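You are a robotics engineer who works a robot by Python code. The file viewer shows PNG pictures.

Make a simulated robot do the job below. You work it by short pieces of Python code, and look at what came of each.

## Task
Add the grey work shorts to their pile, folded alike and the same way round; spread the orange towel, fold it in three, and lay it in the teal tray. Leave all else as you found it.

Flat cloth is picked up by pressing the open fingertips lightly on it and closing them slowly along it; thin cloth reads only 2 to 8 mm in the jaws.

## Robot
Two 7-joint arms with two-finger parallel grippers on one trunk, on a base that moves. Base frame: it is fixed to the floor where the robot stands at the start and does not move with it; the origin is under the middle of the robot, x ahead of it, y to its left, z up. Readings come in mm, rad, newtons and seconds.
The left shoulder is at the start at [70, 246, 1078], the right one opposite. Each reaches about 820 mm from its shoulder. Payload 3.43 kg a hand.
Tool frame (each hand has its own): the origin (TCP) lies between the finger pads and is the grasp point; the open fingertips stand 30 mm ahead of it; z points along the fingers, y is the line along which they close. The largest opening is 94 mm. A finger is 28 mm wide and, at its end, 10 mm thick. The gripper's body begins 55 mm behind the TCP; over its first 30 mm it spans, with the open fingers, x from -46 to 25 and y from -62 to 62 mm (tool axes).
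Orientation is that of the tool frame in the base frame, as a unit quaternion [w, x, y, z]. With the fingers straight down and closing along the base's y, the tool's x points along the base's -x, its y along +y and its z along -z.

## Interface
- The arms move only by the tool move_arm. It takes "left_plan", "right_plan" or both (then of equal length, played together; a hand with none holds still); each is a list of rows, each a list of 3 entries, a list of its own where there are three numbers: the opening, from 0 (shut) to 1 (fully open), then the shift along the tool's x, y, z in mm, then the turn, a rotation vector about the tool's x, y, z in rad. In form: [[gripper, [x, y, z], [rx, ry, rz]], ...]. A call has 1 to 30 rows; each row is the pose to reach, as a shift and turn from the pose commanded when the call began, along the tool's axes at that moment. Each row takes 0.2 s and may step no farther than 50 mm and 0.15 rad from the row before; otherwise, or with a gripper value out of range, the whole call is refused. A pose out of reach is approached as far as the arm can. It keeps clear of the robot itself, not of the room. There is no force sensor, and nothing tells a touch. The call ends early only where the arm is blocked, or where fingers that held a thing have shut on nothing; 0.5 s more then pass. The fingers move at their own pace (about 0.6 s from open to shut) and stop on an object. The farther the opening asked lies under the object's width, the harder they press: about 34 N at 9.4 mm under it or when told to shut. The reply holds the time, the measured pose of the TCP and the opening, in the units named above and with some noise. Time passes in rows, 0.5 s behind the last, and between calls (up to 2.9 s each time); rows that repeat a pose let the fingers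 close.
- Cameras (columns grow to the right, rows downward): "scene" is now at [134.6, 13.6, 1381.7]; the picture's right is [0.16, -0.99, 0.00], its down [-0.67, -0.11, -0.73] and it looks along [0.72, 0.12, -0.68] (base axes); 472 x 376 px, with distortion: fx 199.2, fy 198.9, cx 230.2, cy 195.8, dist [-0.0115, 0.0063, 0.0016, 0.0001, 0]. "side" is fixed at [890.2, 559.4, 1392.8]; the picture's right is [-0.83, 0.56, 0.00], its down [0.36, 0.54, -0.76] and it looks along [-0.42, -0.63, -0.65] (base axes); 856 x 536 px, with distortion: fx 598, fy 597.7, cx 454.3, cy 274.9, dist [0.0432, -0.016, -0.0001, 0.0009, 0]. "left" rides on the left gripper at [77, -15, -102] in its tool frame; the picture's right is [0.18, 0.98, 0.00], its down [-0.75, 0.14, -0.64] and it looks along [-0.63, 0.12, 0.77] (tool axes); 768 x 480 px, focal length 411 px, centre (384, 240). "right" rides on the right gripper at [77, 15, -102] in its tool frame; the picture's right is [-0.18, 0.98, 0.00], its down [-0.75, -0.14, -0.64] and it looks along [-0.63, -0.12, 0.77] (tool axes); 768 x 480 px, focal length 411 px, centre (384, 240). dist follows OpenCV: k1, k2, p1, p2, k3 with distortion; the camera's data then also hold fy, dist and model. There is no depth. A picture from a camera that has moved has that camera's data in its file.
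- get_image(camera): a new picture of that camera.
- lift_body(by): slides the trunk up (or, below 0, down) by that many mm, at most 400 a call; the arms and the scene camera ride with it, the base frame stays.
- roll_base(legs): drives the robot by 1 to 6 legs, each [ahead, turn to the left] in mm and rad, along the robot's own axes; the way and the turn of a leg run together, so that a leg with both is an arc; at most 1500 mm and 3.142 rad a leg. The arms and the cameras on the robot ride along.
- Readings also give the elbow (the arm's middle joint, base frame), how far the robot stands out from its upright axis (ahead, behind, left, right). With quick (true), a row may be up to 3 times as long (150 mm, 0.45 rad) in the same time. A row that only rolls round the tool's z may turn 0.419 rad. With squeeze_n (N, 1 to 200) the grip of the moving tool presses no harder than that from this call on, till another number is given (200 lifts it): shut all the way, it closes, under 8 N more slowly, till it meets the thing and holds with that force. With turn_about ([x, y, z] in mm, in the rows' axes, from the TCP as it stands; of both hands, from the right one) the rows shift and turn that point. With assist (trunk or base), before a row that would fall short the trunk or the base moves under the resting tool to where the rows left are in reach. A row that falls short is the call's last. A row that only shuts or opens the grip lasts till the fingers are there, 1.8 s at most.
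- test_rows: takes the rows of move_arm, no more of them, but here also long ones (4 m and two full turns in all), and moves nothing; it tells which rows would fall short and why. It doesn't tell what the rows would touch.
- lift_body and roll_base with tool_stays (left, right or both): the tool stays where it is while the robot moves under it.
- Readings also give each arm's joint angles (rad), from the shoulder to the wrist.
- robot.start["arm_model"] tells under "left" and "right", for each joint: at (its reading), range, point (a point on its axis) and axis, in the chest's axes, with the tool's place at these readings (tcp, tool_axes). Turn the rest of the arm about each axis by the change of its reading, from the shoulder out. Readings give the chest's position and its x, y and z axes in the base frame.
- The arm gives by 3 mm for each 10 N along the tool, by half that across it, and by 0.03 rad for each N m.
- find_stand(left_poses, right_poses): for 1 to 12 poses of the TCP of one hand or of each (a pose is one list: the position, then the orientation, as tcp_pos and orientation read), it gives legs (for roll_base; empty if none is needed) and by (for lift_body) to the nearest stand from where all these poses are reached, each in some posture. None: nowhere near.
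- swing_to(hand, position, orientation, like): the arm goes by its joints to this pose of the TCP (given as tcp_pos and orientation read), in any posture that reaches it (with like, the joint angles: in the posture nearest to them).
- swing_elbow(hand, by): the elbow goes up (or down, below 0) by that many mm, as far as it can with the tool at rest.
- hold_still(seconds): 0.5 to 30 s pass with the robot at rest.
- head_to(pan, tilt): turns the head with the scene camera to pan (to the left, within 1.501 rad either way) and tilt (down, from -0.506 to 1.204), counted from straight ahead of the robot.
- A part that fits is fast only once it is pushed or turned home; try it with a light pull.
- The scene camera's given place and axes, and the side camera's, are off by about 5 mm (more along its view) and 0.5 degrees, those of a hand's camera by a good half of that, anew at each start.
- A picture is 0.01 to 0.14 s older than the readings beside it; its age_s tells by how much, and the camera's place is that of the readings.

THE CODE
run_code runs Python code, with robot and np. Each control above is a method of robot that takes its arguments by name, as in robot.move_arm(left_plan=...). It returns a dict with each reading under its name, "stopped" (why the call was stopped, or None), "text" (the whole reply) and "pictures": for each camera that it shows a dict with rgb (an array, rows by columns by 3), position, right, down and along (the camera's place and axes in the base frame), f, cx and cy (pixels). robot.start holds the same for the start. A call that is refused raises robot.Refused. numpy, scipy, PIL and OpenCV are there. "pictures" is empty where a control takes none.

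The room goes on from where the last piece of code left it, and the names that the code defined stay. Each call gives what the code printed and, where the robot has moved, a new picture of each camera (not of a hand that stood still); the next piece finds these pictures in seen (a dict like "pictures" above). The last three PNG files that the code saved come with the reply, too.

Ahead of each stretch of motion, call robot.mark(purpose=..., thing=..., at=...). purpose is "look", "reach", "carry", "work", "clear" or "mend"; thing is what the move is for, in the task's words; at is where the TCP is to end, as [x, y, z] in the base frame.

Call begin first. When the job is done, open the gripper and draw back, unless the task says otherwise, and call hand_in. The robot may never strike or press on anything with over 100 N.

Request:
begin()

```text
The code runs in /workdir/runs/start0.
t: 0.0
left_tcp_pos: [415.4, 231.3, 955.8]
left_orientation: [0.0, 0.0, 1.0, 0.0]
left_opening: 94.0
left_joint angles: [2.653, 0.867, 0.581, 2.147, -0.632, -1.464, 1.279]
left_elbow: [186.0, 456.0, 1243.0]
right_tcp_pos: [353.4, -60.4, 1035.5]
right_orientation: [0.0, -0.001, 1.0, 0.0]
right_opening: 94.0
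right_joint angles: [2.656, 0.461, 1.002, 2.079, -0.262, -1.484, 1.602]
right_elbow: [210.0, -352.0, 1310.0]
trunk travel left (down, up): [-658.0, 182.0]
robot x, y, heading: [-0.6, 0.3, 0.001]
stands out: [470.0, 270.0, 540.0, 420.0]
chest position: [0.2, 0.0, 1077.7]
chest axes: [[1.0, 0.0, -0.0002], [0.0, 1.0, 0.0], [0.0002, 0.0, 1.0]]
head pan, tilt: [0.161, 0.75]
at 0 s; pictures: scene, right, left, side
```

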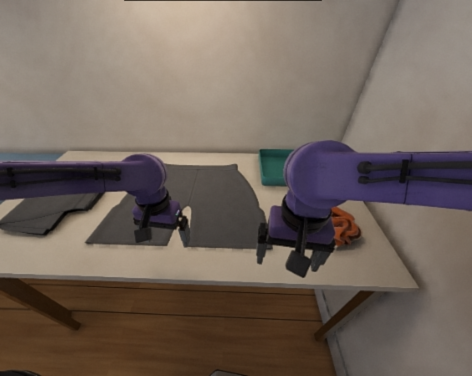

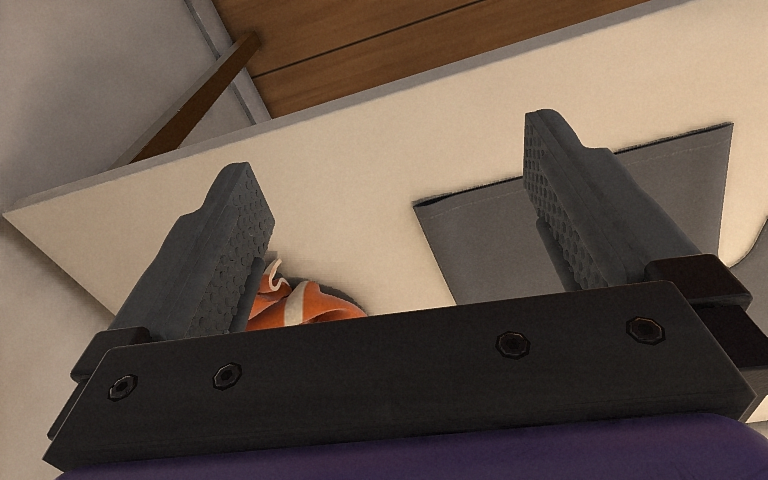

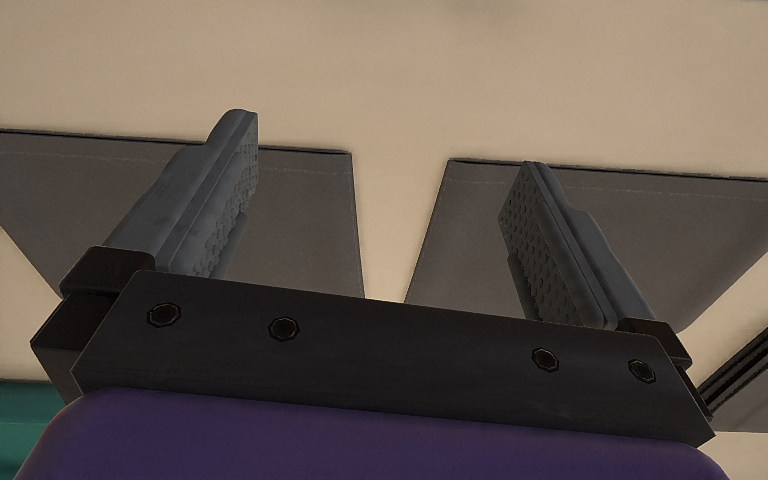

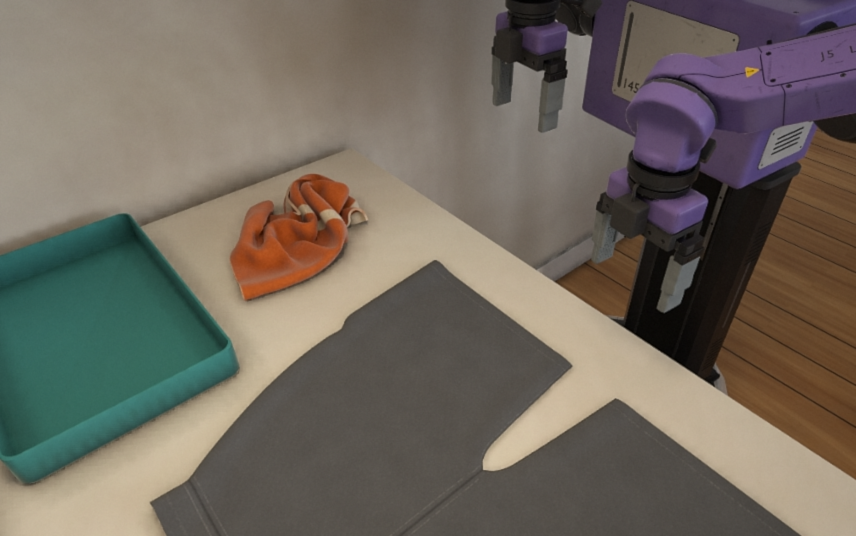

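```python
import cv2, json
from PIL import Image
print(robot.start.keys())
for k,v in robot.start.items():
    if k not in('pictures',): print(k, v)
for k,p in robot.start['pictures'].items():
    print(k,{a:b for a,b in p.items() if a!='rgb'})
def save(name,rgb,crop=None,s=1):
    im=Image.fromarray(rgb)
    if crop: im=im.crop(crop)
    im=im.resize((int(im.width*s),int(im.height*s)),Image.LANCZOS); im.save(name)
save('a.png',robot.start['pictures']['scene']['rgb'],(0,120,472,320),3)
```

```text
dict_keys(['stopped', 'text', 't', 'left_tcp_pos', 'left_orientation', 'left_opening', 'left_joint angles', 'left_elbow', 'right_tcp_pos', 'right_orientation', 'right_opening', 'right_joint angles', 'right_elbow', 'trunk travel left (down, up)', 'robot x, y, heading', 'stands out', 'chest position', 'chest axes', 'head pan, tilt', 'pictures', 'arm_model'])
stopped None
text t: 0.0
left_tcp_pos: [415.4, 231.3, 955.8]
left_orientation: [0.0, 0.0, 1.0, 0.0]
left_opening: 94.0
left_joint angles: [2.653, 0.867, 0.581, 2.147, -0.632, -1.464, 1.279]
left_elbow: [186.0, 456.0, 1243.0]
right_tcp_pos: [353.4, -60.4, 1035.5]
right_orientation: [0.0, -0.001, 1.0, 0.0]
right_opening: 94.0
right_joint angles: [2.656, 0.461, 1.002, 2.079, -0.262, -1.484, 1.602]
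right_elbow: [210.0, -352.0, 1310.0]
trunk travel left (down, up): [-658.0, 182.0]
robot x, y, heading: [-0.6, 0.3, 0.001]
stands out: [470.0, 270.0, 540.0, 420.0]
chest position: [0.2, 0.0, 1077.7]
chest axes: [[1.0, 0.0, -0.0002], [0.0, 1.0, 0.0], [0.0002, 0.0, 1.0]]
head pan, tilt: [0.161, 0.75]
t 0.0
left_tcp_pos [415.4, 231.3, 955.8]
left_orientation [0.0, 0.0, 1.0, 0.0]
left_opening 94.0
left_joint angles [2.653, 0.867, 0.581, 2.147, -0.632, -1.464, 1.279]
left_elbow [186.0, 456.0, 1243.0]
right_tcp_pos [353.4, -60.4, 1035.5]
right_orientation [0.0, -0.001, 1.0, 0.0]
right_opening 94.0
right_joint angles [2.656, 0.461, 1.002, 2.079, -0.262, -1.484, 1.602]
right_elbow [210.0, -352.0, 1310.0]
trunk travel left (down, up) [-658.0, 182.0]
robot x, y, heading [-0.6, 0.3, 0.001]
stands out [470.0, 270.0, 540.0, 420.0]
chest position [0.2, 0.0, 1077.7]
chest axes [[1.0, 0.0, -0.0002], [0.0, 1.0, 0.0], [0.0002, 0.0, 1.0]]
head pan, tilt [0.161, 0.75]
arm_model {'left': {'at': [2.65325, 0.86673, 0.58102, 2.14658, -0.63146, -1.46363, 1.27933], 'range': [[-1.15192, 2.96706], [-0.40143, 2.56563], [-2.56563, 2.56563], [0.03491, 2.51327], [-2.86234, 2.86234], [-2.86234, 2.86234], [-3.00197, 3.00197]], 'point': [[69.8, 177.1, 0.1], [69.8, 246.3, 0.1], [96.2, 312.5, 49.7], [185.4, 456.4, 164.9], [274.3, 393.4, 143.5], [415.0, 231.2, 68.4], [415.0, 231.2, 13.4]], 'axis': [[0.0, -1.0, 0.0], [-0.8832, 0.0, 0.469], [-0.3036, -0.7622, -0.5717], [0.1859, 0.5411, -0.8201], [-0.6186, 0.713, 0.3302], [-0.8296, -0.2496, 0.4995], [-0.0007, -0.0003, 1.0]], 'slides': [False, False, False, False, False, False, False], 'tcp': [415.1, 231.3, -121.6], 'tool_axes': [[-1.0, -0.0006, -0.0007], [-0.0006, 1.0, 0.0003], [0.0007, 0.0003, -1.0]]}, 'right': {'at': [2.65657, 0.46007, 1.00112, 2.07799, -0.2618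, -1.48283, 1.60291], 'range': [[-1.15192, 2.96706], [-0.40143, 2.56563], [-2.56563, 2.56563], [0.03491, 2.51327], [-2.86234, 2.86234], [-2.86234, 2.86234], [-3.00197, 3.00197]], 'point': [[69.8, -177.1, 0.1], [69.8, -246.3, 0.1], [106.1, -284.9, 68.9], [210.0, -352.5, 232.0], [269.5, -259.4, 219.9], [352.9, -60.4, 148.1], [352.9, -60.4, 93.1]], 'axis': [[0.0, -1.0, 0.0], [0.8848, 0.0, -0.4661], [0.4176, -0.4441, 0.7927], [-0.6334, 0.4832, 0.6044], [0.3666, 0.8752, -0.3156], [0.8659, 0.0287, -0.4993], [0.001, 0.0001, -1.0]], 'slides': [False, False, False, False, False, False, False], 'tcp': [353.1, -60.4, -41.9], 'tool_axes': [[-1.0, -0.0011, -0.001], [-0.0011, 1.0, 0.0001], [0.001, 0.0001, -1.0]]}}
scene {'position': array([ 134.6,   13.6, 1381.7]), 'right': array([ 0.1591, -0.9873,  0.    ]), 'down': array([-0.6739, -0.1086, -0.7308]), 'along': array([ 0.7214,  0.1163, -0.6826]), 'f': 199.2, 'cx': 230.2, 'cy': 195.8, 'fy': 198.9, 'dist': array([-0.0115,  0.0063,  0.0016,  0.0001,  0.    ]), 'model': 'radial', 'age_s': 0.073}
right {'position': array([ 274.5,  -46.1, 1137.1]), 'right': array([ 0.1828,  0.9832, -0.    ]), 'down': array([ 0.7539, -0.1401,  0.6419]), 'along': array([ 0.631 , -0.1173, -0.7668]), 'f': 411.3, 'cx': 384.0, 'cy': 240.0, 'age_s': 0.074}
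left {'position': array([ 338.9,  216.1, 1057.1]), 'right': array([-1.851e-01,  9.827e-01,  1.000e-04]), 'down': array([0.7537, 0.1419, 0.6417]), 'along': array([ 0.6306,  0.1188, -0.767 ]), 'f': 411.3, 'cx': 384.0, 'cy': 240.0, 'age_s': 0.095}
side {'position': array([ 890.2,  559.4, 1392.8]), 'right': array([-0.8291,  0.5592,  0.    ]), 'down': array([ 0.3639,  0.5395, -0.7593]), 'along': array([-0.4246, -0.6295, -0.6507]), 'f': 598.0, 'cx': 454.3, 'cy': 274.9, 'fy': 597.7, 'dist': array([ 0.0432, -0.016 , -0.0001,  0.0009,  0.    ]), 'model': 'radial', 'age_s': 0.084}
at 0 s; pictures: a.png
```

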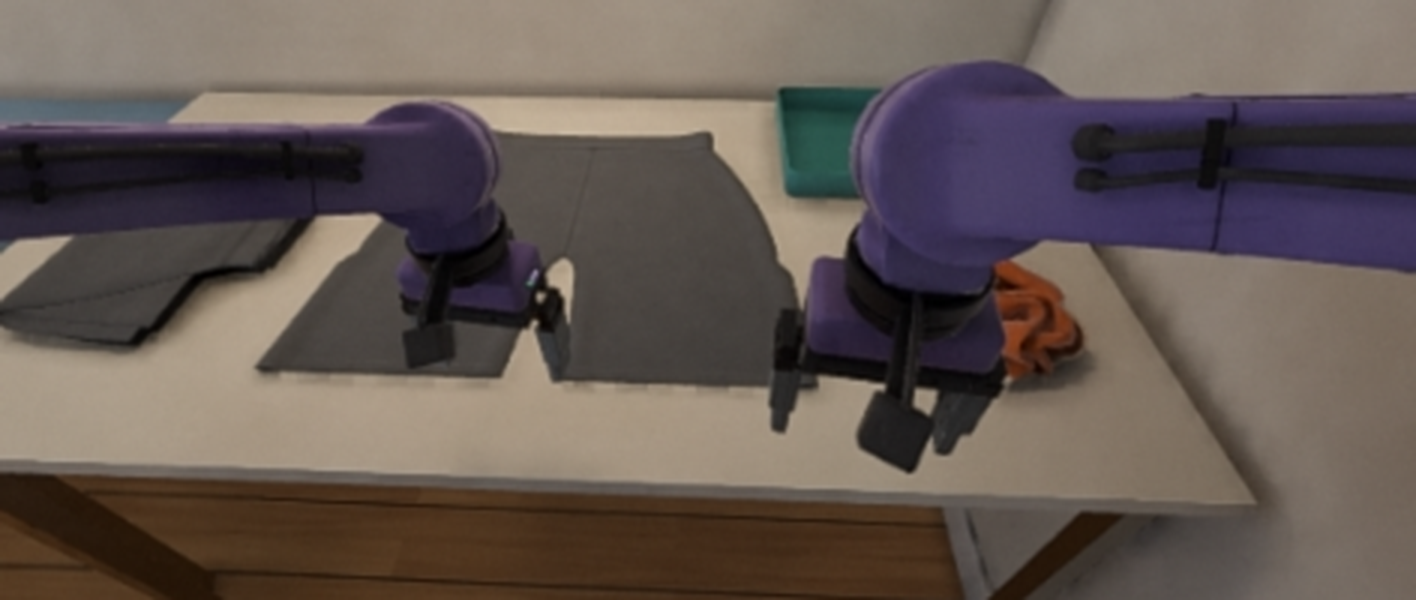

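```python
from scipy.spatial.transform import Rotation as Rot
def Kd(p):
    K=np.array([[p['f'],0,p['cx']],[0,p.get('fy',p['f']),p['cy']],[0,0,1.]])
    return K,np.array(p.get('dist',np.zeros(5)),float)
def Rc(p): return np.array([p['right'],p['down'],p['along']])
def ray(p,uv):
    K,d=Kd(p); n=cv2.undistortPoints(np.array([[uv]],float),K,d)[0,0]
    v=Rc(p).T@np.array([n[0],n[1],1]); return np.array(p['position']),v/np.linalg.norm(v)
def onz(p,uv,z):
    o,v=ray(p,uv); return o+v*(z-o[2])/v[2]
def proj(p,X):
    X=np.atleast_2d(np.array(X,float)); K,d=Kd(p)
    c=(X-p['position'])@Rc(p).T
    return cv2.projectPoints(c,np.zeros(3),np.zeros(3),K,d)[0][:,0]
def tri(*obs):
    A=np.zeros((3,3));b=np.zeros(3);rs=[]
    for p,uv in obs:
        o,v=ray(p,uv);M=np.eye(3)-np.outer(v,v);A+=M;b+=M@o;rs.append((o,M))
    X=np.linalg.solve(A,b)
    return X.round(1),[round(float(np.linalg.norm(M@(X-o))),1) for o,M in rs]
P0=robot.start['pictures']; sc,sd,lf,rt=P0['scene'],P0['side'],P0['left'],P0['right']
print('R leg outer',tri((sd,(437,260)),(rt,(412,203))), tri((sd,(437,260)),(sc,(272.5,249))))
print('R leg inner',tri((sd,(572,366)),(rt,(733,123)),(lf,(352,152))))
print('L leg inner',tri((sd,(617,399)),(lf,(449,158)),(sc,(167,245.5))))
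print('waist R',tri((sd,(150,502)),(sc,(237,164))))
print('table corner',tri((sd,(349,148)),(sc,(418.5,287.5)),(rt,(3,213))))
print('crotch',tri((sd,(484,469)),(sc,(188,206))))
```

```text
R leg outer (array([507.2, -60. , 801.4]), [2.0, 2.0]) (array([509.1, -62.6, 803.1]), [5.6, 5.6])
R leg inner (array([477.3, 220.6, 800. ]), [1.1, 1.6, 1.3])
L leg inner (array([470.1, 287.2, 799. ]), [3.1, 1.0, 3.7])
waist R (array([971.6, 116.1, 811.7]), [3.1, 3.1])
table corner (array([ 452.9, -482.5,  791.9]), [5.2, 7.0, 2.3])
crotch (array([661.1, 274.2, 799.4]), [2.4, 2.4])
at 0 s; pictures: none, as the robot has not moved
```

```python
def topdown(p,z=798,xr=(250,1200),yr=(-550,1100),s=0.7,grid=100,name=None):
    # image: up=+x, left=+y
    H=int((xr[1]-xr[0])*s);W=int((yr[1]-yr[0])*s)
    xs=xr[1]-np.arange(H)/s; ys=yr[1]-np.arange(W)/s
    X,Y=np.meshgrid(xs,ys,indexing='ij')
    pts=np.stack([X,Y,np.full_like(X,z)],-1).reshape(-1,3)
    c=(pts-p['position'])@Rc(p).T
    K,d=Kd(p)
    a=c[:,0]/c[:,2];b=c[:,1]/c[:,2];r2=a*a+b*b
    k=1+d[0]*r2+d[1]*r2*r2
    u=(a*k+2*d[2]*a*b+d[3]*(r2+2*a*a))*K[0,0]+K[0,2]; v=(b*k+d[2]*(r2+2*b*b)+2*d[3]*a*b)*K[1,1]+K[1,2]
    bad=(c[:,2]<1)|(r2>3); u[bad]=-10;v[bad]=-10
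    im=cv2.remap(p['rgb'],u.reshape(H,W).astype('f4'),v.reshape(H,W).astype('f4'),cv2.INTER_CUBIC).copy()
    if grid:
        ov=im.copy()
        for x in range(int(np.ceil(xr[0]/grid))*grid,xr[1],grid):
            r=int((xr[1]-x)*s);cv2.line(ov,(0,r),(W,r),(0,255,255),1);cv2.putText(im,str(x),(2,r-2),0,0.4,(255,255,0),1);cv2.putText(ov,str(x),(2,r-2),0,0.4,(255,255,0),1)
        for y in range(int(np.ceil(yr[0]/grid))*grid,yr[1],grid):
            c_=int((yr[1]-y)*s);cv2.line(ov,(c_,0),(c_,H),(0,255,255),1);cv2.putText(im,str(y),(c_+2,12),0,0.4,(255,255,0),1);cv2.putText(ov,str(y),(c_+2,12),0,0.4,(255,255,0),1)
        im=cv2.addWeighted(im,0.75,ov,0.25,0)
    if name: Image.fromarray(im).save(name)
    return im
topdown(sc,name='a.png',xr=(200,1300),yr=(-550,1200));topdown(sd,name='b.png',xr=(200,1300),yr=(-550,1200));
```

```text
at 0 s; pictures: a.png, b.png
```

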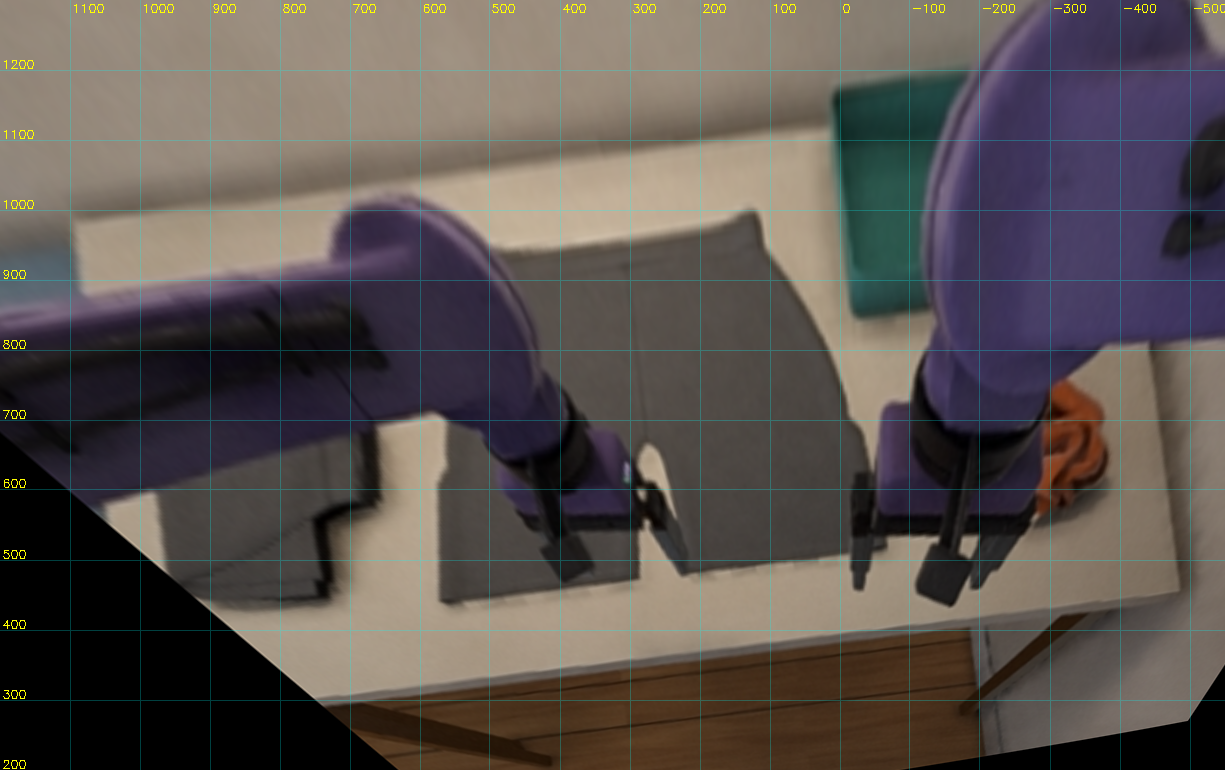

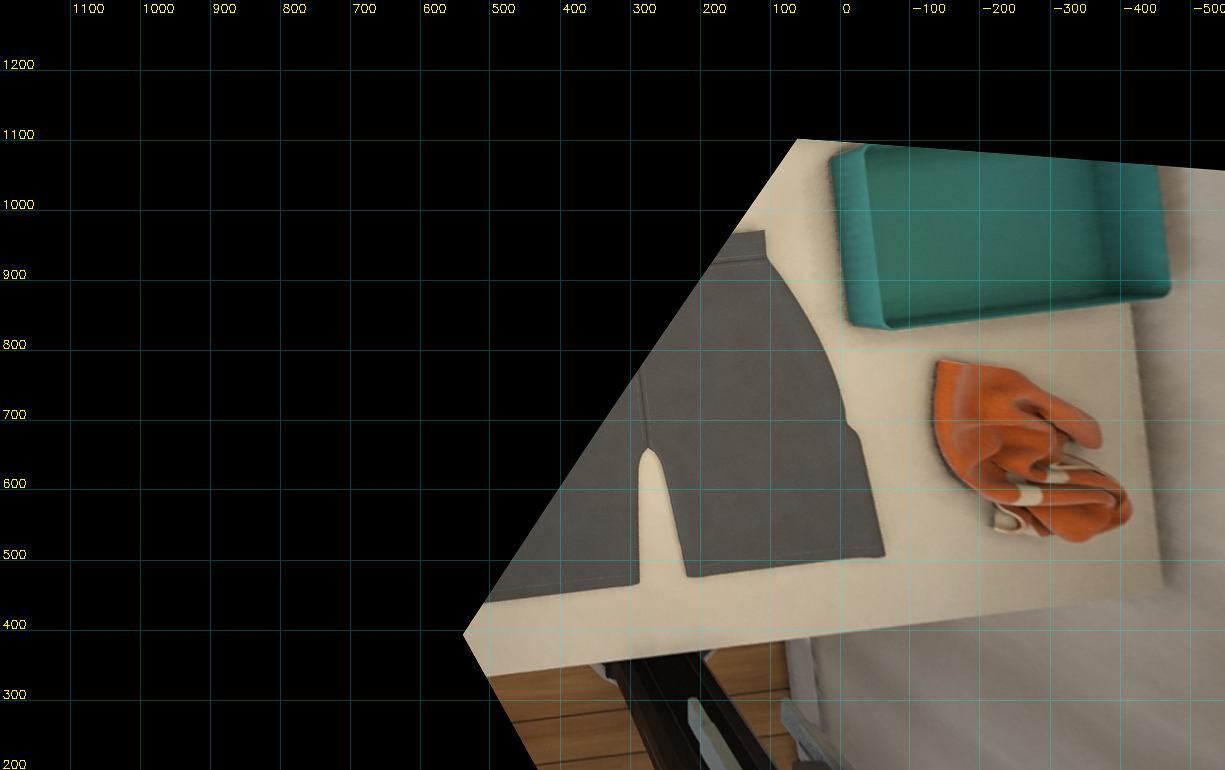

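```python
robot.mark(purpose="look",thing="pile of folded shorts",at=[415,231,956])
r=robot.head_to(pan=0.8,tilt=0.8)
print(r['text'])
p=robot.get_image(camera='scene')['pictures']['scene']
save('a.png',p['rgb'],None,2.5)
```

```text
t: 1.4
left_tcp_pos: [415.4, 231.3, 955.8]
left_orientation: [0.0, 0.0, 1.0, 0.0]
left_opening: 94.0
left_joint angles: [2.653, 0.867, 0.581, 2.147, -0.632, -1.464, 1.279]
left_elbow: [186.0, 456.0, 1243.0]
right_tcp_pos: [353.3, -60.3, 1035.6]
right_orientation: [0.0, -0.001, 1.0, 0.0]
right_opening: 94.0
right_joint angles: [2.656, 0.461, 1.002, 2.079, -0.262, -1.484, 1.602]
right_elbow: [210.0, -352.0, 1310.0]
trunk travel left (down, up): [-658.0, 182.0]
robot x, y, heading: [-0.6, 0.3, 0.001]
stands out: [470.0, 270.0, 540.0, 420.0]
chest position: [0.1, 0.1, 1077.7]
chest axes: [[1.0, 0.0, -0.0001], [0.0, 1.0, -0.0001], [0.0001, 0.0001, 1.0]]
head pan, tilt: [0.798, 0.799]
at 1 s; pictures: scene, side, a.png
```

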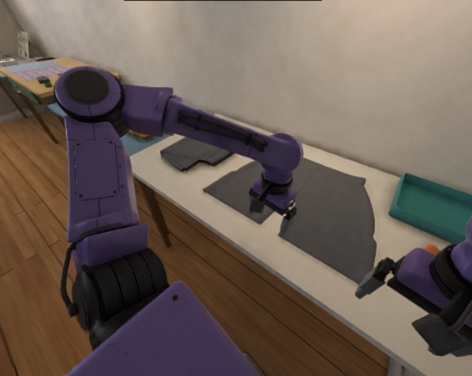

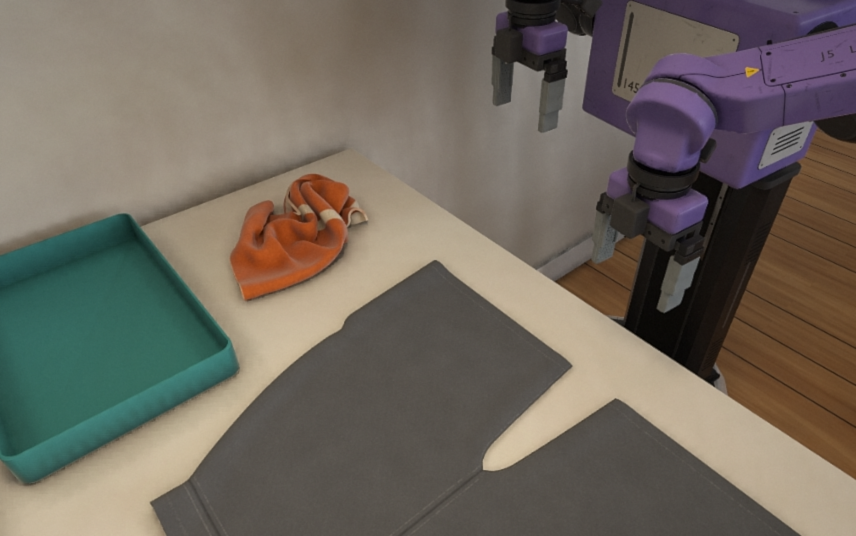

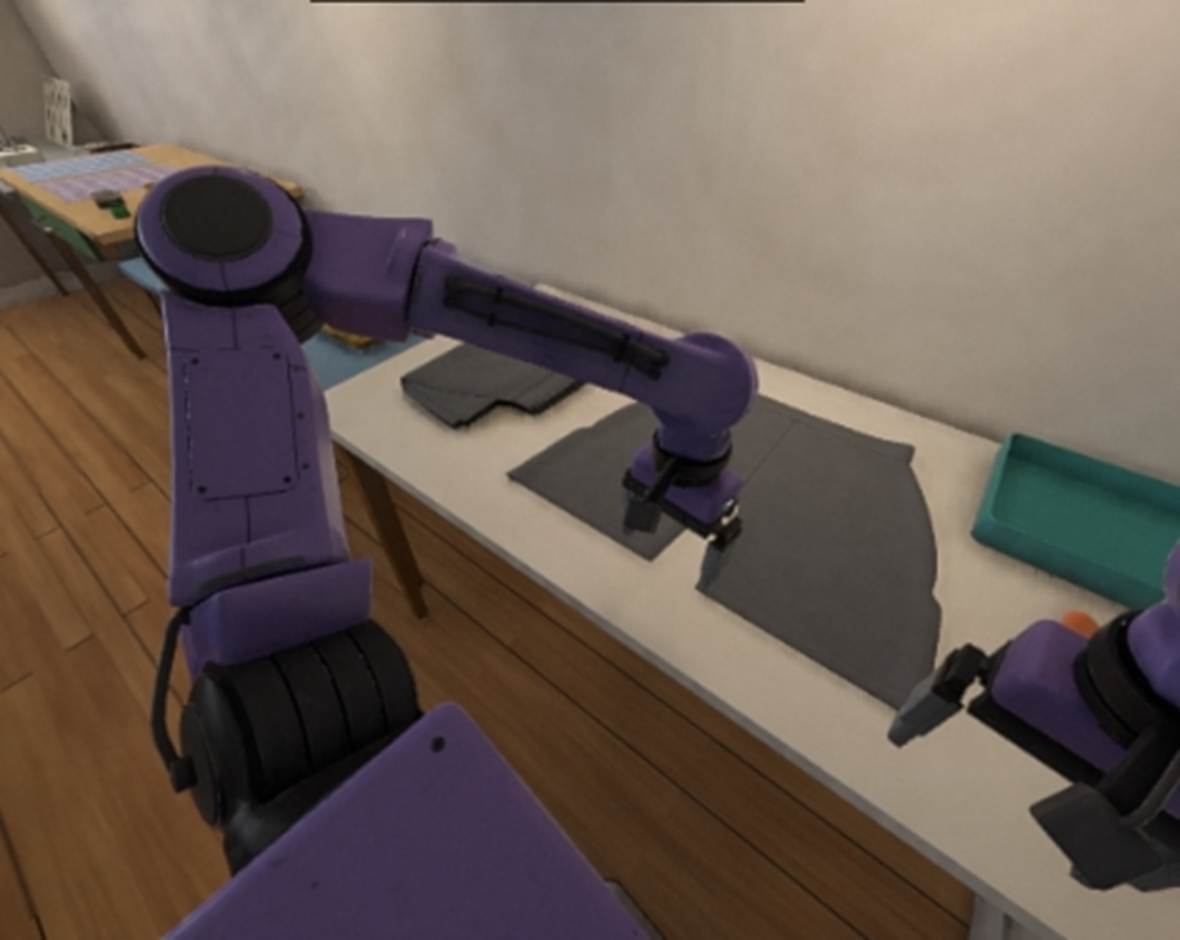

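```python
from scipy.optimize import least_squares
def sym(p,uvr,uvl):
    f=lambda q:np.r_[proj(p,[q[0],-q[1],q[2]])[0]-uvr,proj(p,[q[0],q[1],q[2]])[0]-uvl]
    s=least_squares(f,[100,150,900]);return s.x.round(0),s.fun.round(1)
print('torso low front',sym(sd,(583,112),(735,188)))
save('a.png',sd['rgb'],(480,0,856,420),2.5)
TH=0.12
def UV(u,v,z=0): return np.array([u*np.cos(TH)-v*np.sin(TH),u*np.sin(TH)+v*np.cos(TH),z],float)
def toUV(X): X=np.array(X,float);return np.array([X[0]*np.cos(TH)+X[1]*np.sin(TH),-X[0]*np.sin(TH)+X[1]*np.cos(TH),X[2]]).round(1)
for uv in [(349,148),(540,272),(856,477)]: print('edge',toUV(onz(sd,uv,798)))
for uv in [(437,260),(572,366),(617,399),(484,469),(150,502),(190,479),(343,328)]: print('shorts',toUV(onz(sd,uv,800)))
for uv in [(22,484),(238,371)]: print('tray foot',toUV(onz(sd,uv,798)))
```

```text
torso low front (array([121., 160., 907.]), array([ 0.7, -1.4, -0.6,  1.1]))
edge [ 399.3 -514.2  798. ]
edge [392.6   4.9 798. ]
edge [388.3 461.8 798. ]
shorts [ 495.1 -119.2  800. ]
shorts [501.5 161.8 800. ]
shorts [500.4 231.9 800. ]
shorts [688.5 195.6 800. ]
shorts [977.8  -6.5 800. ]
shorts [936.3  -4.8 800. ]
shorts [687.8 -89.6 800. ]
tray foot [1072.2 -118.8  798. ]
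tray foot [ 830.  -114.3  798. ]
at 1 s; pictures: a.png
```

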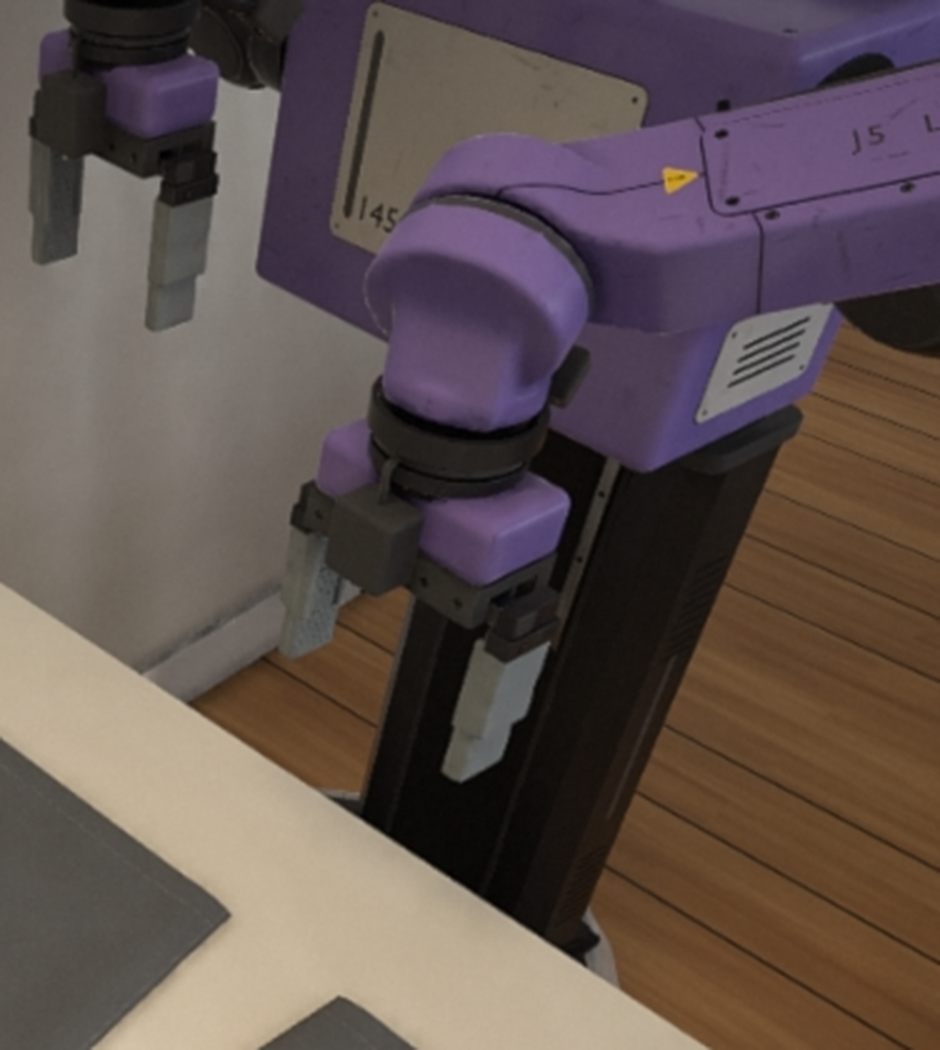

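```python
R0=Rot.from_quat([0,1,0,0])
def ori(yaw=0,tilt=0,tdir=None):
    # fingers down, hand yawed; tilt leans the fingertips toward heading tdir (default = yaw)
    if tdir is None: tdir=yaw
    ax=np.array([np.sin(tdir),-np.cos(tdir),0])
    return Rot.from_rotvec(ax*tilt)*Rot.from_euler('z',yaw)*R0
def q2R(q): return Rot.from_quat([q[1],q[2],q[3],q[0]])
def R2q(R): q=R.as_quat(); return [float(q[3]),float(q[0]),float(q[1]),float(q[2])]
S={}
CMD={}
def sync(r,hands=('left','right')):
    S.update({k:v for k,v in r.items() if k!='pictures'})
    for h in hands:
        g=CMD[h][2] if h in CMD else 1.0
        CMD[h]=[np.array(r[h+'_tcp_pos'],float),q2R(r[h+'_orientation']),g]
sync(r)
def rel(h,poses):
    p0,Q0,_=CMD[h]
    return [[float(g),[float(a) for a in Q0.inv().apply(np.array(p)-p0)],[float(a) for a in (Q0.inv()*Q).as_rotvec()]] for p,Q,g in poses]
def slerp(A,B,t): return A*Rot.from_rotvec((A.inv()*B).as_rotvec()*t)
def nrows(a,b,step=45,rstep=0.135):
    return max(1,int(np.ceil(max(np.linalg.norm(np.array(b[0])-a[0])/step,(a[1].inv()*b[1]).magnitude()/rstep))))
def seg(a,b,n=None,step=45):
    if n is None:n=nrows(a,b,step)
    return [(np.array(a[0])+(np.array(b[0])-a[0])*t,slerp(a[1],b[1],t),a[2]+(b[2]-a[2])*t) for t in np.arange(1,n+1)/n]
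def brief(r):
    print('t',r['t'],'stopped',r['stopped'])
    for h in('left','right'):
        print(' ',h,'uv',toUV(r[h+'_tcp_pos']),'open',r[h+'_opening'],'q',r[h+'_joint angles'],'elb',toUV(r[h+'_elbow']))
    print('  base',r['robot x, y, heading'],'chest',r['chest position'])
def go(left=None,right=None,show=True,**kw):
    n=len(left or right); r=None
    for i in range(0,n,30):
        a={}
        if left: a['left_plan']=rel('left',left[i:i+30])
        if right: a['right_plan']=rel('right',right[i:i+30])
        r=robot.move_arm(**a,**kw)
        S.update({k:v for k,v in r.items() if k!='pictures'})
        for h,pl in(('left',left),('right',right)):
            if pl:
                e=pl[min(i+30,n)-1]; CMD[h]=[np.array(e[0],float),e[1],e[2]]
        if r['stopped']:
            print(r['text']); sync(r,[h for h,pl in(('left',left),('right',right)) if pl]); break
    if show: brief(r)
    return r
def test(left=None,right=None):
    a={}
    if left: a['left_plan']=rel('left',left)
    if right: a['right_plan']=rel('right',right)
    t=robot.test_rows(**a); print(t['text']); return t
yaw=0.72
Q=ori(yaw,0.28)
tp=np.array([70+575*np.cos(0.79),246+575*np.sin(0.79),1063])
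pl=seg(CMD['left'],(tp,Q,1.0))
t=test(left=pl)
```

```text
every row is in reach
at 1 s; pictures: scene, side
```

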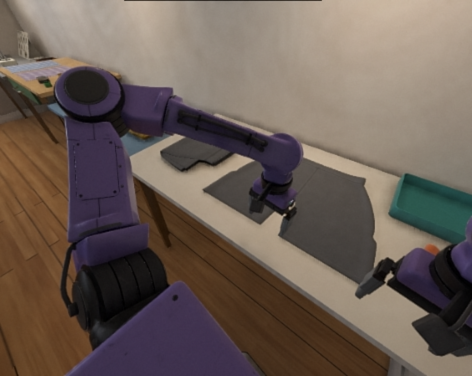

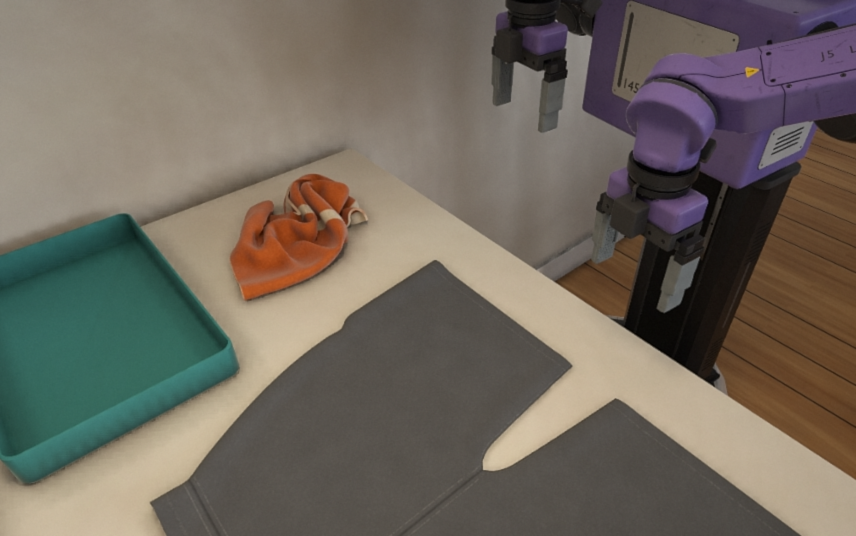

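```python
robot.mark(purpose="look",thing="pile of folded shorts",at=[float(a) for a in tp])
r=go(left=pl)
PL=robot.get_image(camera='left')['pictures']['left']
def enh(rgb,g=0.6,lo=10,hi=150):
    return (np.clip((rgb.astype(float)-lo)/(hi-lo),0,1)**g*255).astype('u1')
save('a.png',enh(PL['rgb'],0.9),(130,0,650,330),2.6)
```

```text
t 4.0 stopped None
  left uv [ 548.6  593.8 1062.6] open 94.0 q [2.595, 1.349, 0.826, 1.199, -0.948, -2.014, 1.147] elb [ 192.8  504.5 1139. ]
  right uv [ 343.7 -102.1 1035.5] open 94.0 q [2.656, 0.461, 1.002, 2.077, -0.262, -1.484, 1.602] elb [ 166.4 -374.6 1309. ]
  base [-0.6, 0.3, 0.001] chest [-0.0, 0.1, 1077.5]
at 4 s; pictures: scene, left, side, a.png
```

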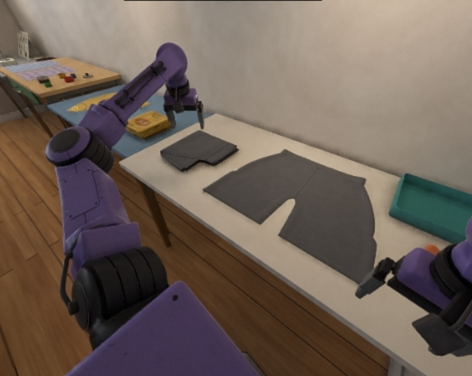

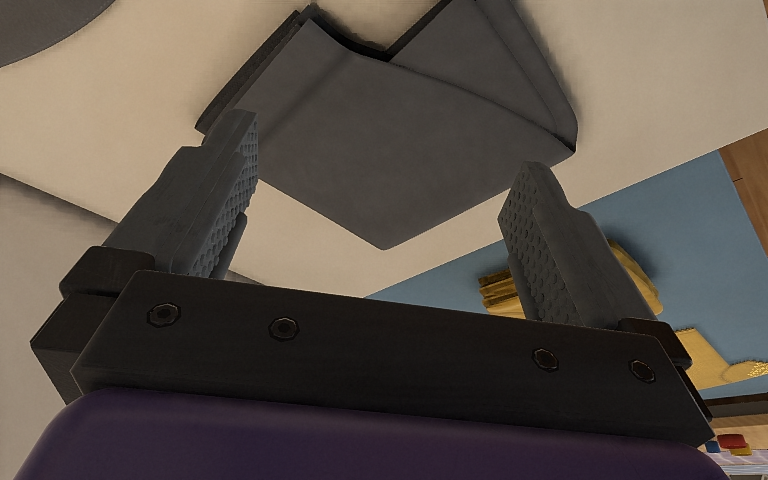

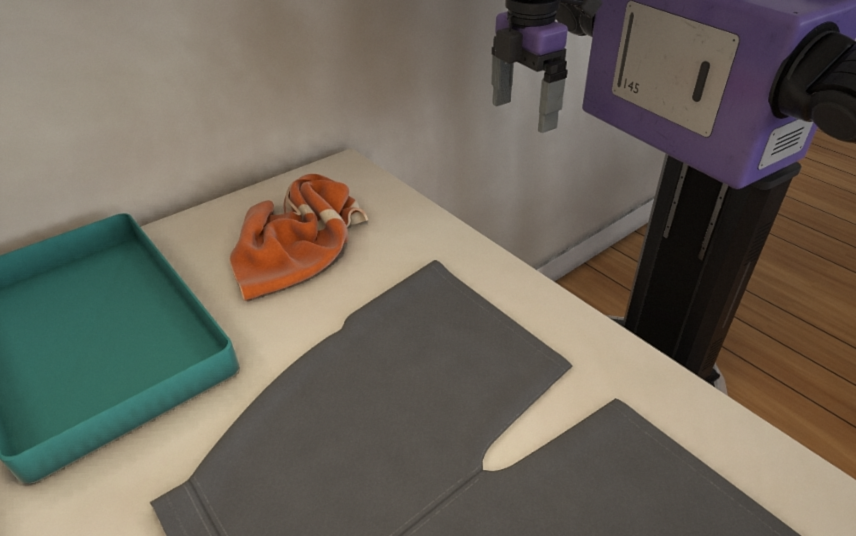

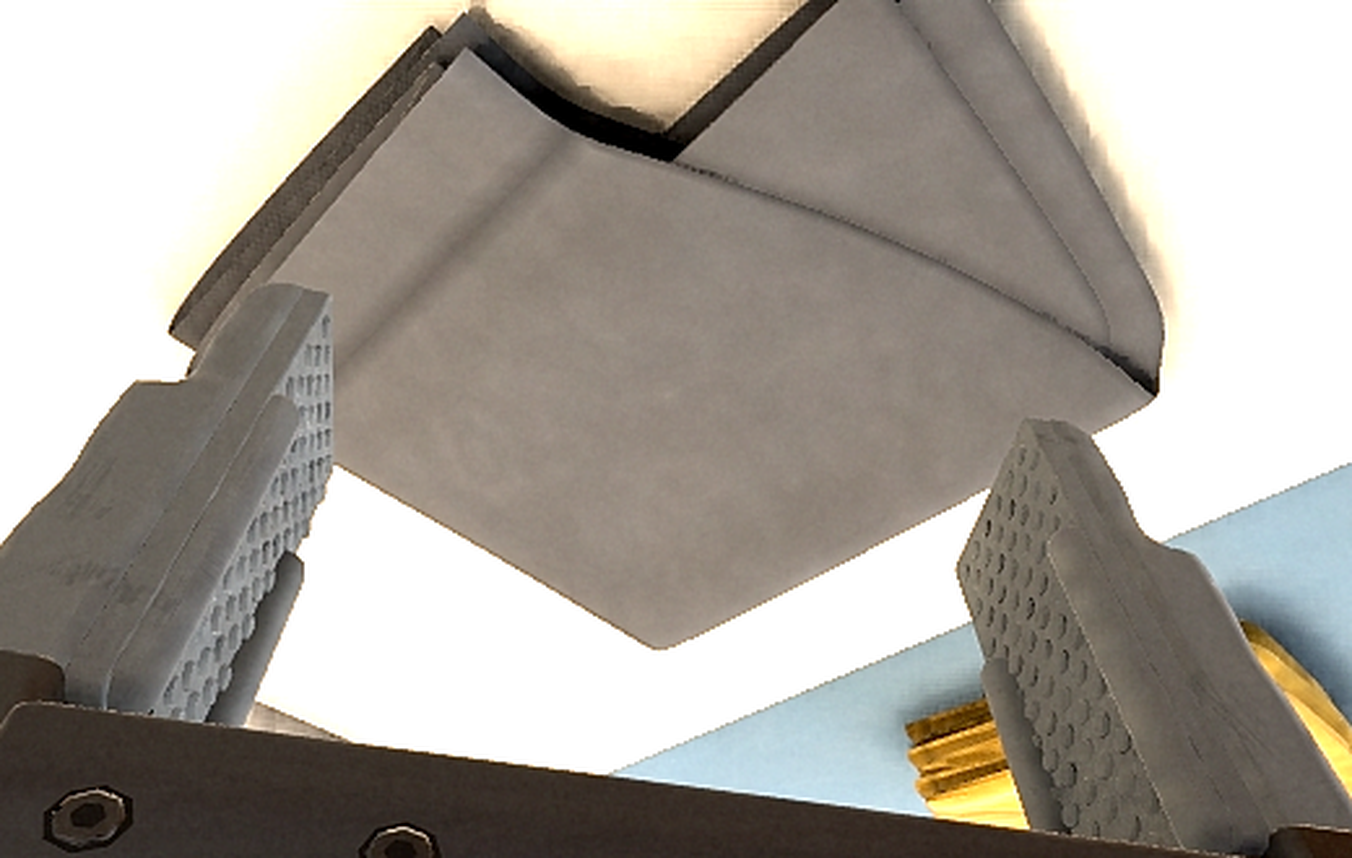

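```python
def tdv(p,z=798,ur=(350,1150),vr=(-550,1000),s=0.8,grid=100,name=None,e=None):
    H=int((ur[1]-ur[0])*s);W=int((vr[1]-vr[0])*s)
    U,V=np.meshgrid(ur[1]-np.arange(H)/s,vr[1]-np.arange(W)/s,indexing='ij')
    pts=np.stack([U*np.cos(TH)-V*np.sin(TH),U*np.sin(TH)+V*np.cos(TH),np.full_like(U,z)],-1).reshape(-1,3)
    c=(pts-p['position'])@Rc(p).T
    K,d=Kd(p)
    a=c[:,0]/c[:,2];b=c[:,1]/c[:,2];r2=a*a+b*b
    k=1+d[0]*r2+d[1]*r2*r2
    u=(a*k+2*d[2]*a*b+d[3]*(r2+2*a*a))*K[0,0]+K[0,2]; v=(b*k+d[2]*(r2+2*b*b)+2*d[3]*a*b)*K[1,1]+K[1,2]
    bad=(c[:,2]<1)|(r2>3); u[bad]=-10;v[bad]=-10
    src=p['rgb'] if e is None else enh(p['rgb'],*e)
    im=cv2.remap(src,u.reshape(H,W).astype('f4'),v.reshape(H,W).astype('f4'),cv2.INTER_CUBIC).copy()
    if grid:
        ov=im.copy()
        for x in range(int(np.ceil(ur[0]/grid))*grid,ur[1],grid):
            r_=int((ur[1]-x)*s);cv2.line(ov,(0,r_),(W,r_),(0,255,255),1)
            for m in(im,ov):cv2.putText(m,str(x),(2,r_-2),0,0.45,(255,0,0),1)
        for y in range(int(np.ceil(vr[0]/grid))*grid,vr[1],grid):
            c_=int((vr[1]-y)*s);cv2.line(ov,(c_,0),(c_,H),(0,255,255),1)
            for m in(im,ov):cv2.putText(m,str(y),(c_+2,12),0,0.45,(255,0,0),1)
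        im=cv2.addWeighted(im,0.8,ov,0.2,0)
    if name: Image.fromarray(im).save(name)
    return im
SC1=seen['scene']
tdv(PL,815,(450,950),(500,1000),2,50,'a.png',(0.9,10,190))
tdv(SC1,800,(350,1150),(-300,1050),1,100,'b.png',(0.9,10,190))
save('c.png',enh(SC1['rgb'],0.9,10,190),(145,115,265,190),9)
```

```text
at 4 s; pictures: a.png, b.png, c.png
```

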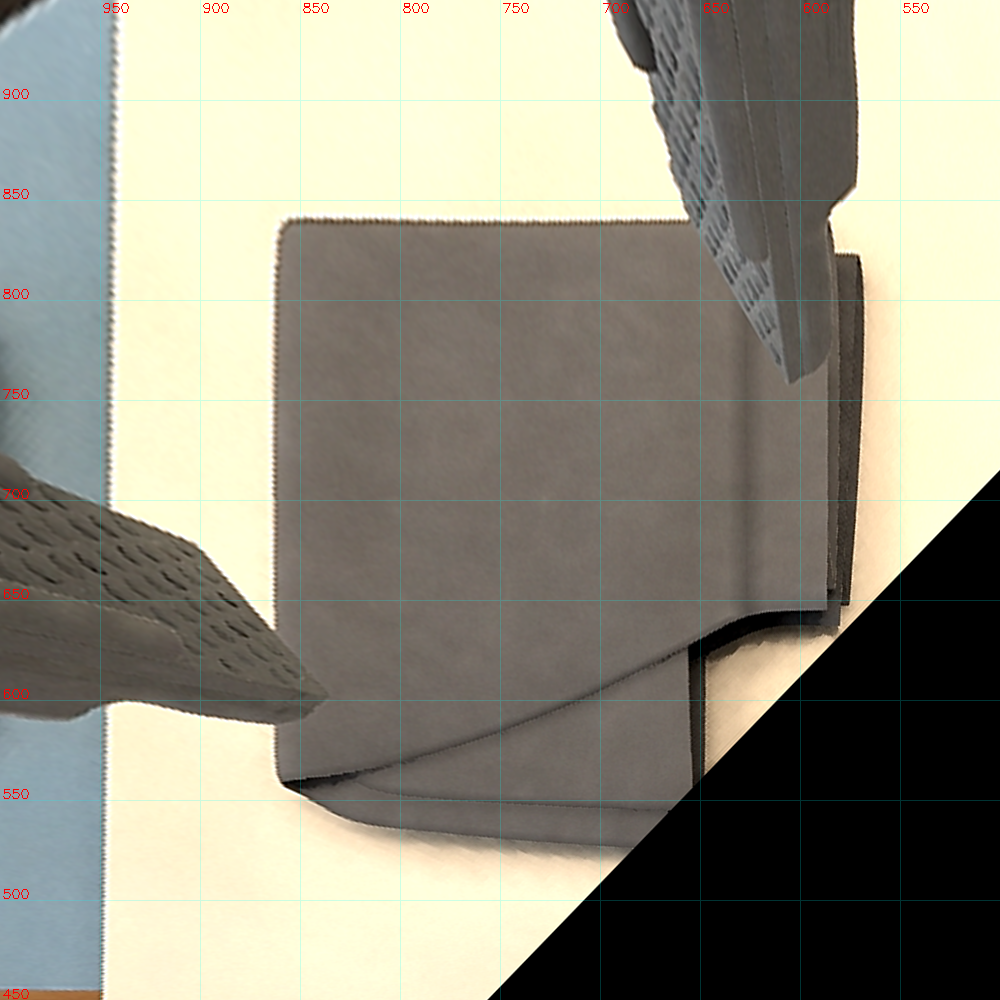

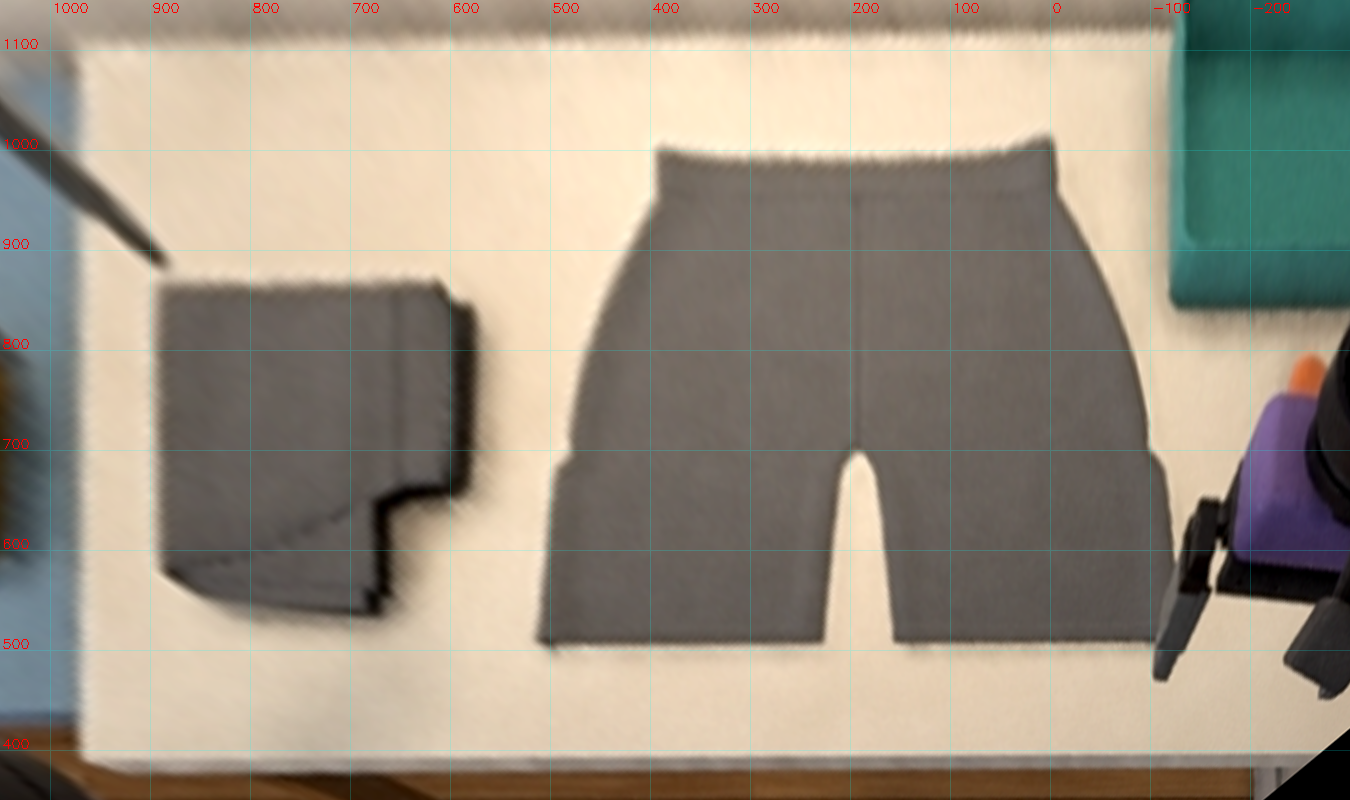

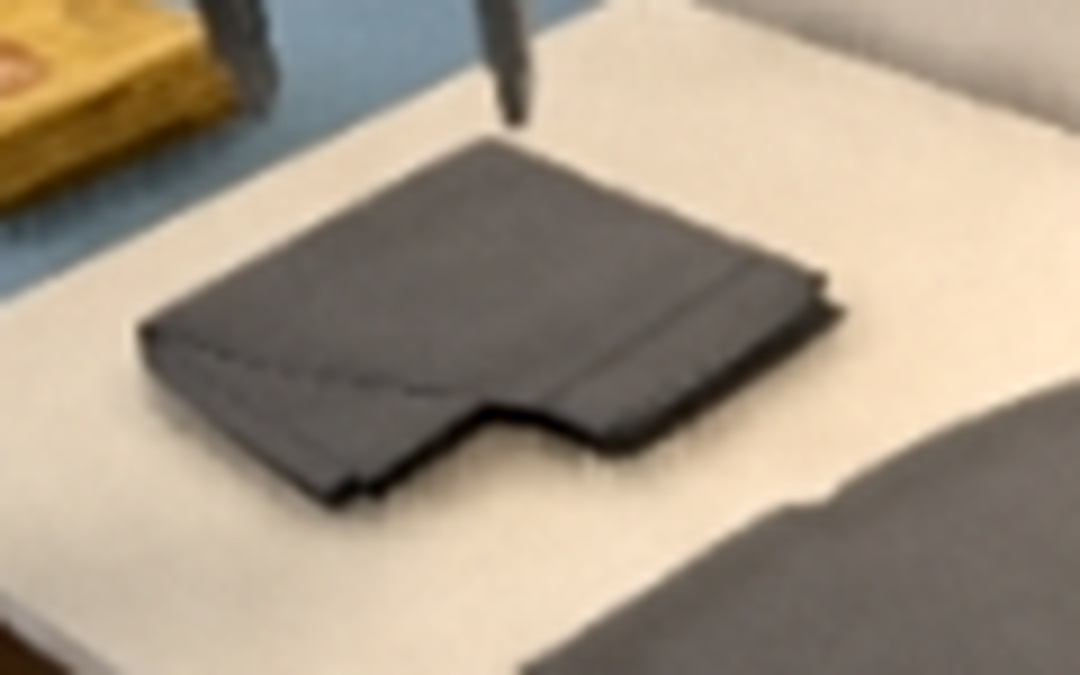

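```python
sd1=seen['side']
save('a.png',enh(sd1['rgb'],0.6,0,170),(590,120,856,420),3.5)
print('pile top far-left',[toUV(tri((PL,(384,250)),(SC1,(199.3,130.3)))[0])],tri((PL,(384,250)),(SC1,(199.3,130.3)))[1])
print('pile waist near',[toUV(tri((PL,(310,18)),(SC1,(213,162.5)))[0])])
print('pile fold near',[toUV(tri((PL,(575,152)),(SC1,(160.5,151.5)))[0])])
print('left leg foot',toUV(onz(SC1,(168,246),0)),toUV(onz(sc,(77,329),0)),'right',toUV(onz(sc,(318,338),0)))
for uv in [(540,280),(645,222)]: print('wall foot',toUV(onz(sd1,uv,0)))
```

```text
pile top far-left [array([838.6, 859.2, 816. ])] [1.3, 1.3]
pile waist near [array([647.9, 584.2, 820.3])]
pile fold near [array([556.8, 849.4, 822.8])]
left leg foot [432.1 919.9   0. ] [420.9 919.    0. ] right [ 432.8 -497.5    0. ]
wall foot [-324.1 -560.6    0. ]
wall foot [-896.3 -529.     0. ]
at 4 s; pictures: a.png
```

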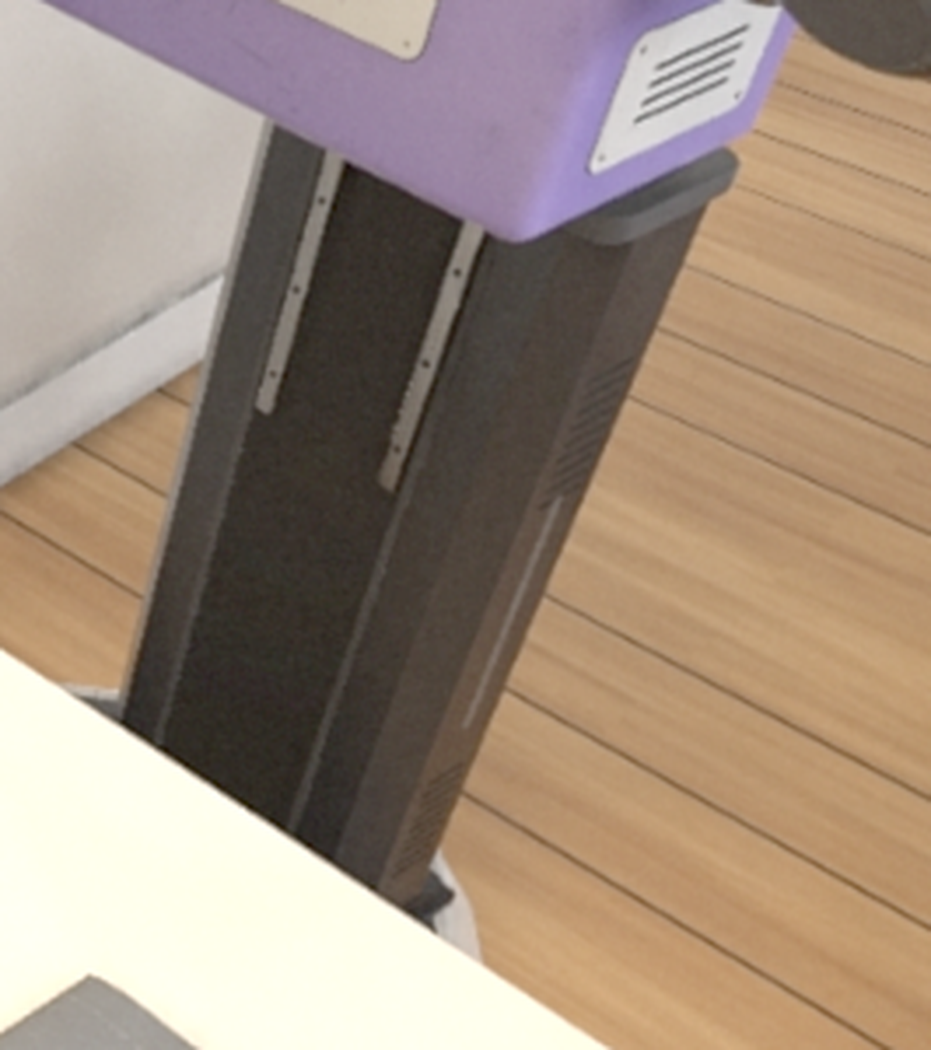

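```python
c=lambda a,b:(590+a/3.5,120+b/3.5)
print('rail ends',sym(sd1,c(265,412),c(387,490)))
print('screws',sym(sd1,c(296,290),c(426,364)))
AM=robot.start['arm_model']
def fk(h,q):
    m=AM[h];R=np.eye(3);t=np.zeros(3);pts=[];axs=[]
    for i in range(7):
        p=np.array(m['point'][i]);a=np.array(m['axis'][i]);a=a/np.linalg.norm(a)
        pts.append(R@p+t);axs.append(R@a)
        Ri=Rot.from_rotvec(a*(q[i]-m['at'][i])).as_matrix()
        t=R@(p-Ri@p)+t;R=R@Ri
    return R@np.array(m['tcp'])+t,R@np.array(m['tool_axes']).T,np.array(pts),np.array(axs)
for h in('left','right'):
    P,R,pts,_=fk(h,S[h+'_joint angles']);print(P+S['chest position'],S[h+'_tcp_pos'],pts[3]+S['chest position'],S[h+'_elbow'])
```

```text
rail ends (array([-67.,  46., 609.]), array([-0.1,  0.1,  0.1, -0.1]))
screws (array([-63.,  45., 702.]), array([ 0.1, -0.1, -0.1,  0.1]))
[ 473.5809668   654.91601867 1063.35267815] [473.6, 655.2, 1062.6] [ 131.11516575  523.97385795 1139.70342911] [131.0, 524.0, 1139.0]
[ 353.3888934   -60.29597891 1036.02226675] [353.4, -60.2, 1035.5] [ 210.069446   -352.63900752 1309.3483699 ] [210.0, -352.0, 1309.0]
at 4 s; pictures: none, as the robot has not moved
```

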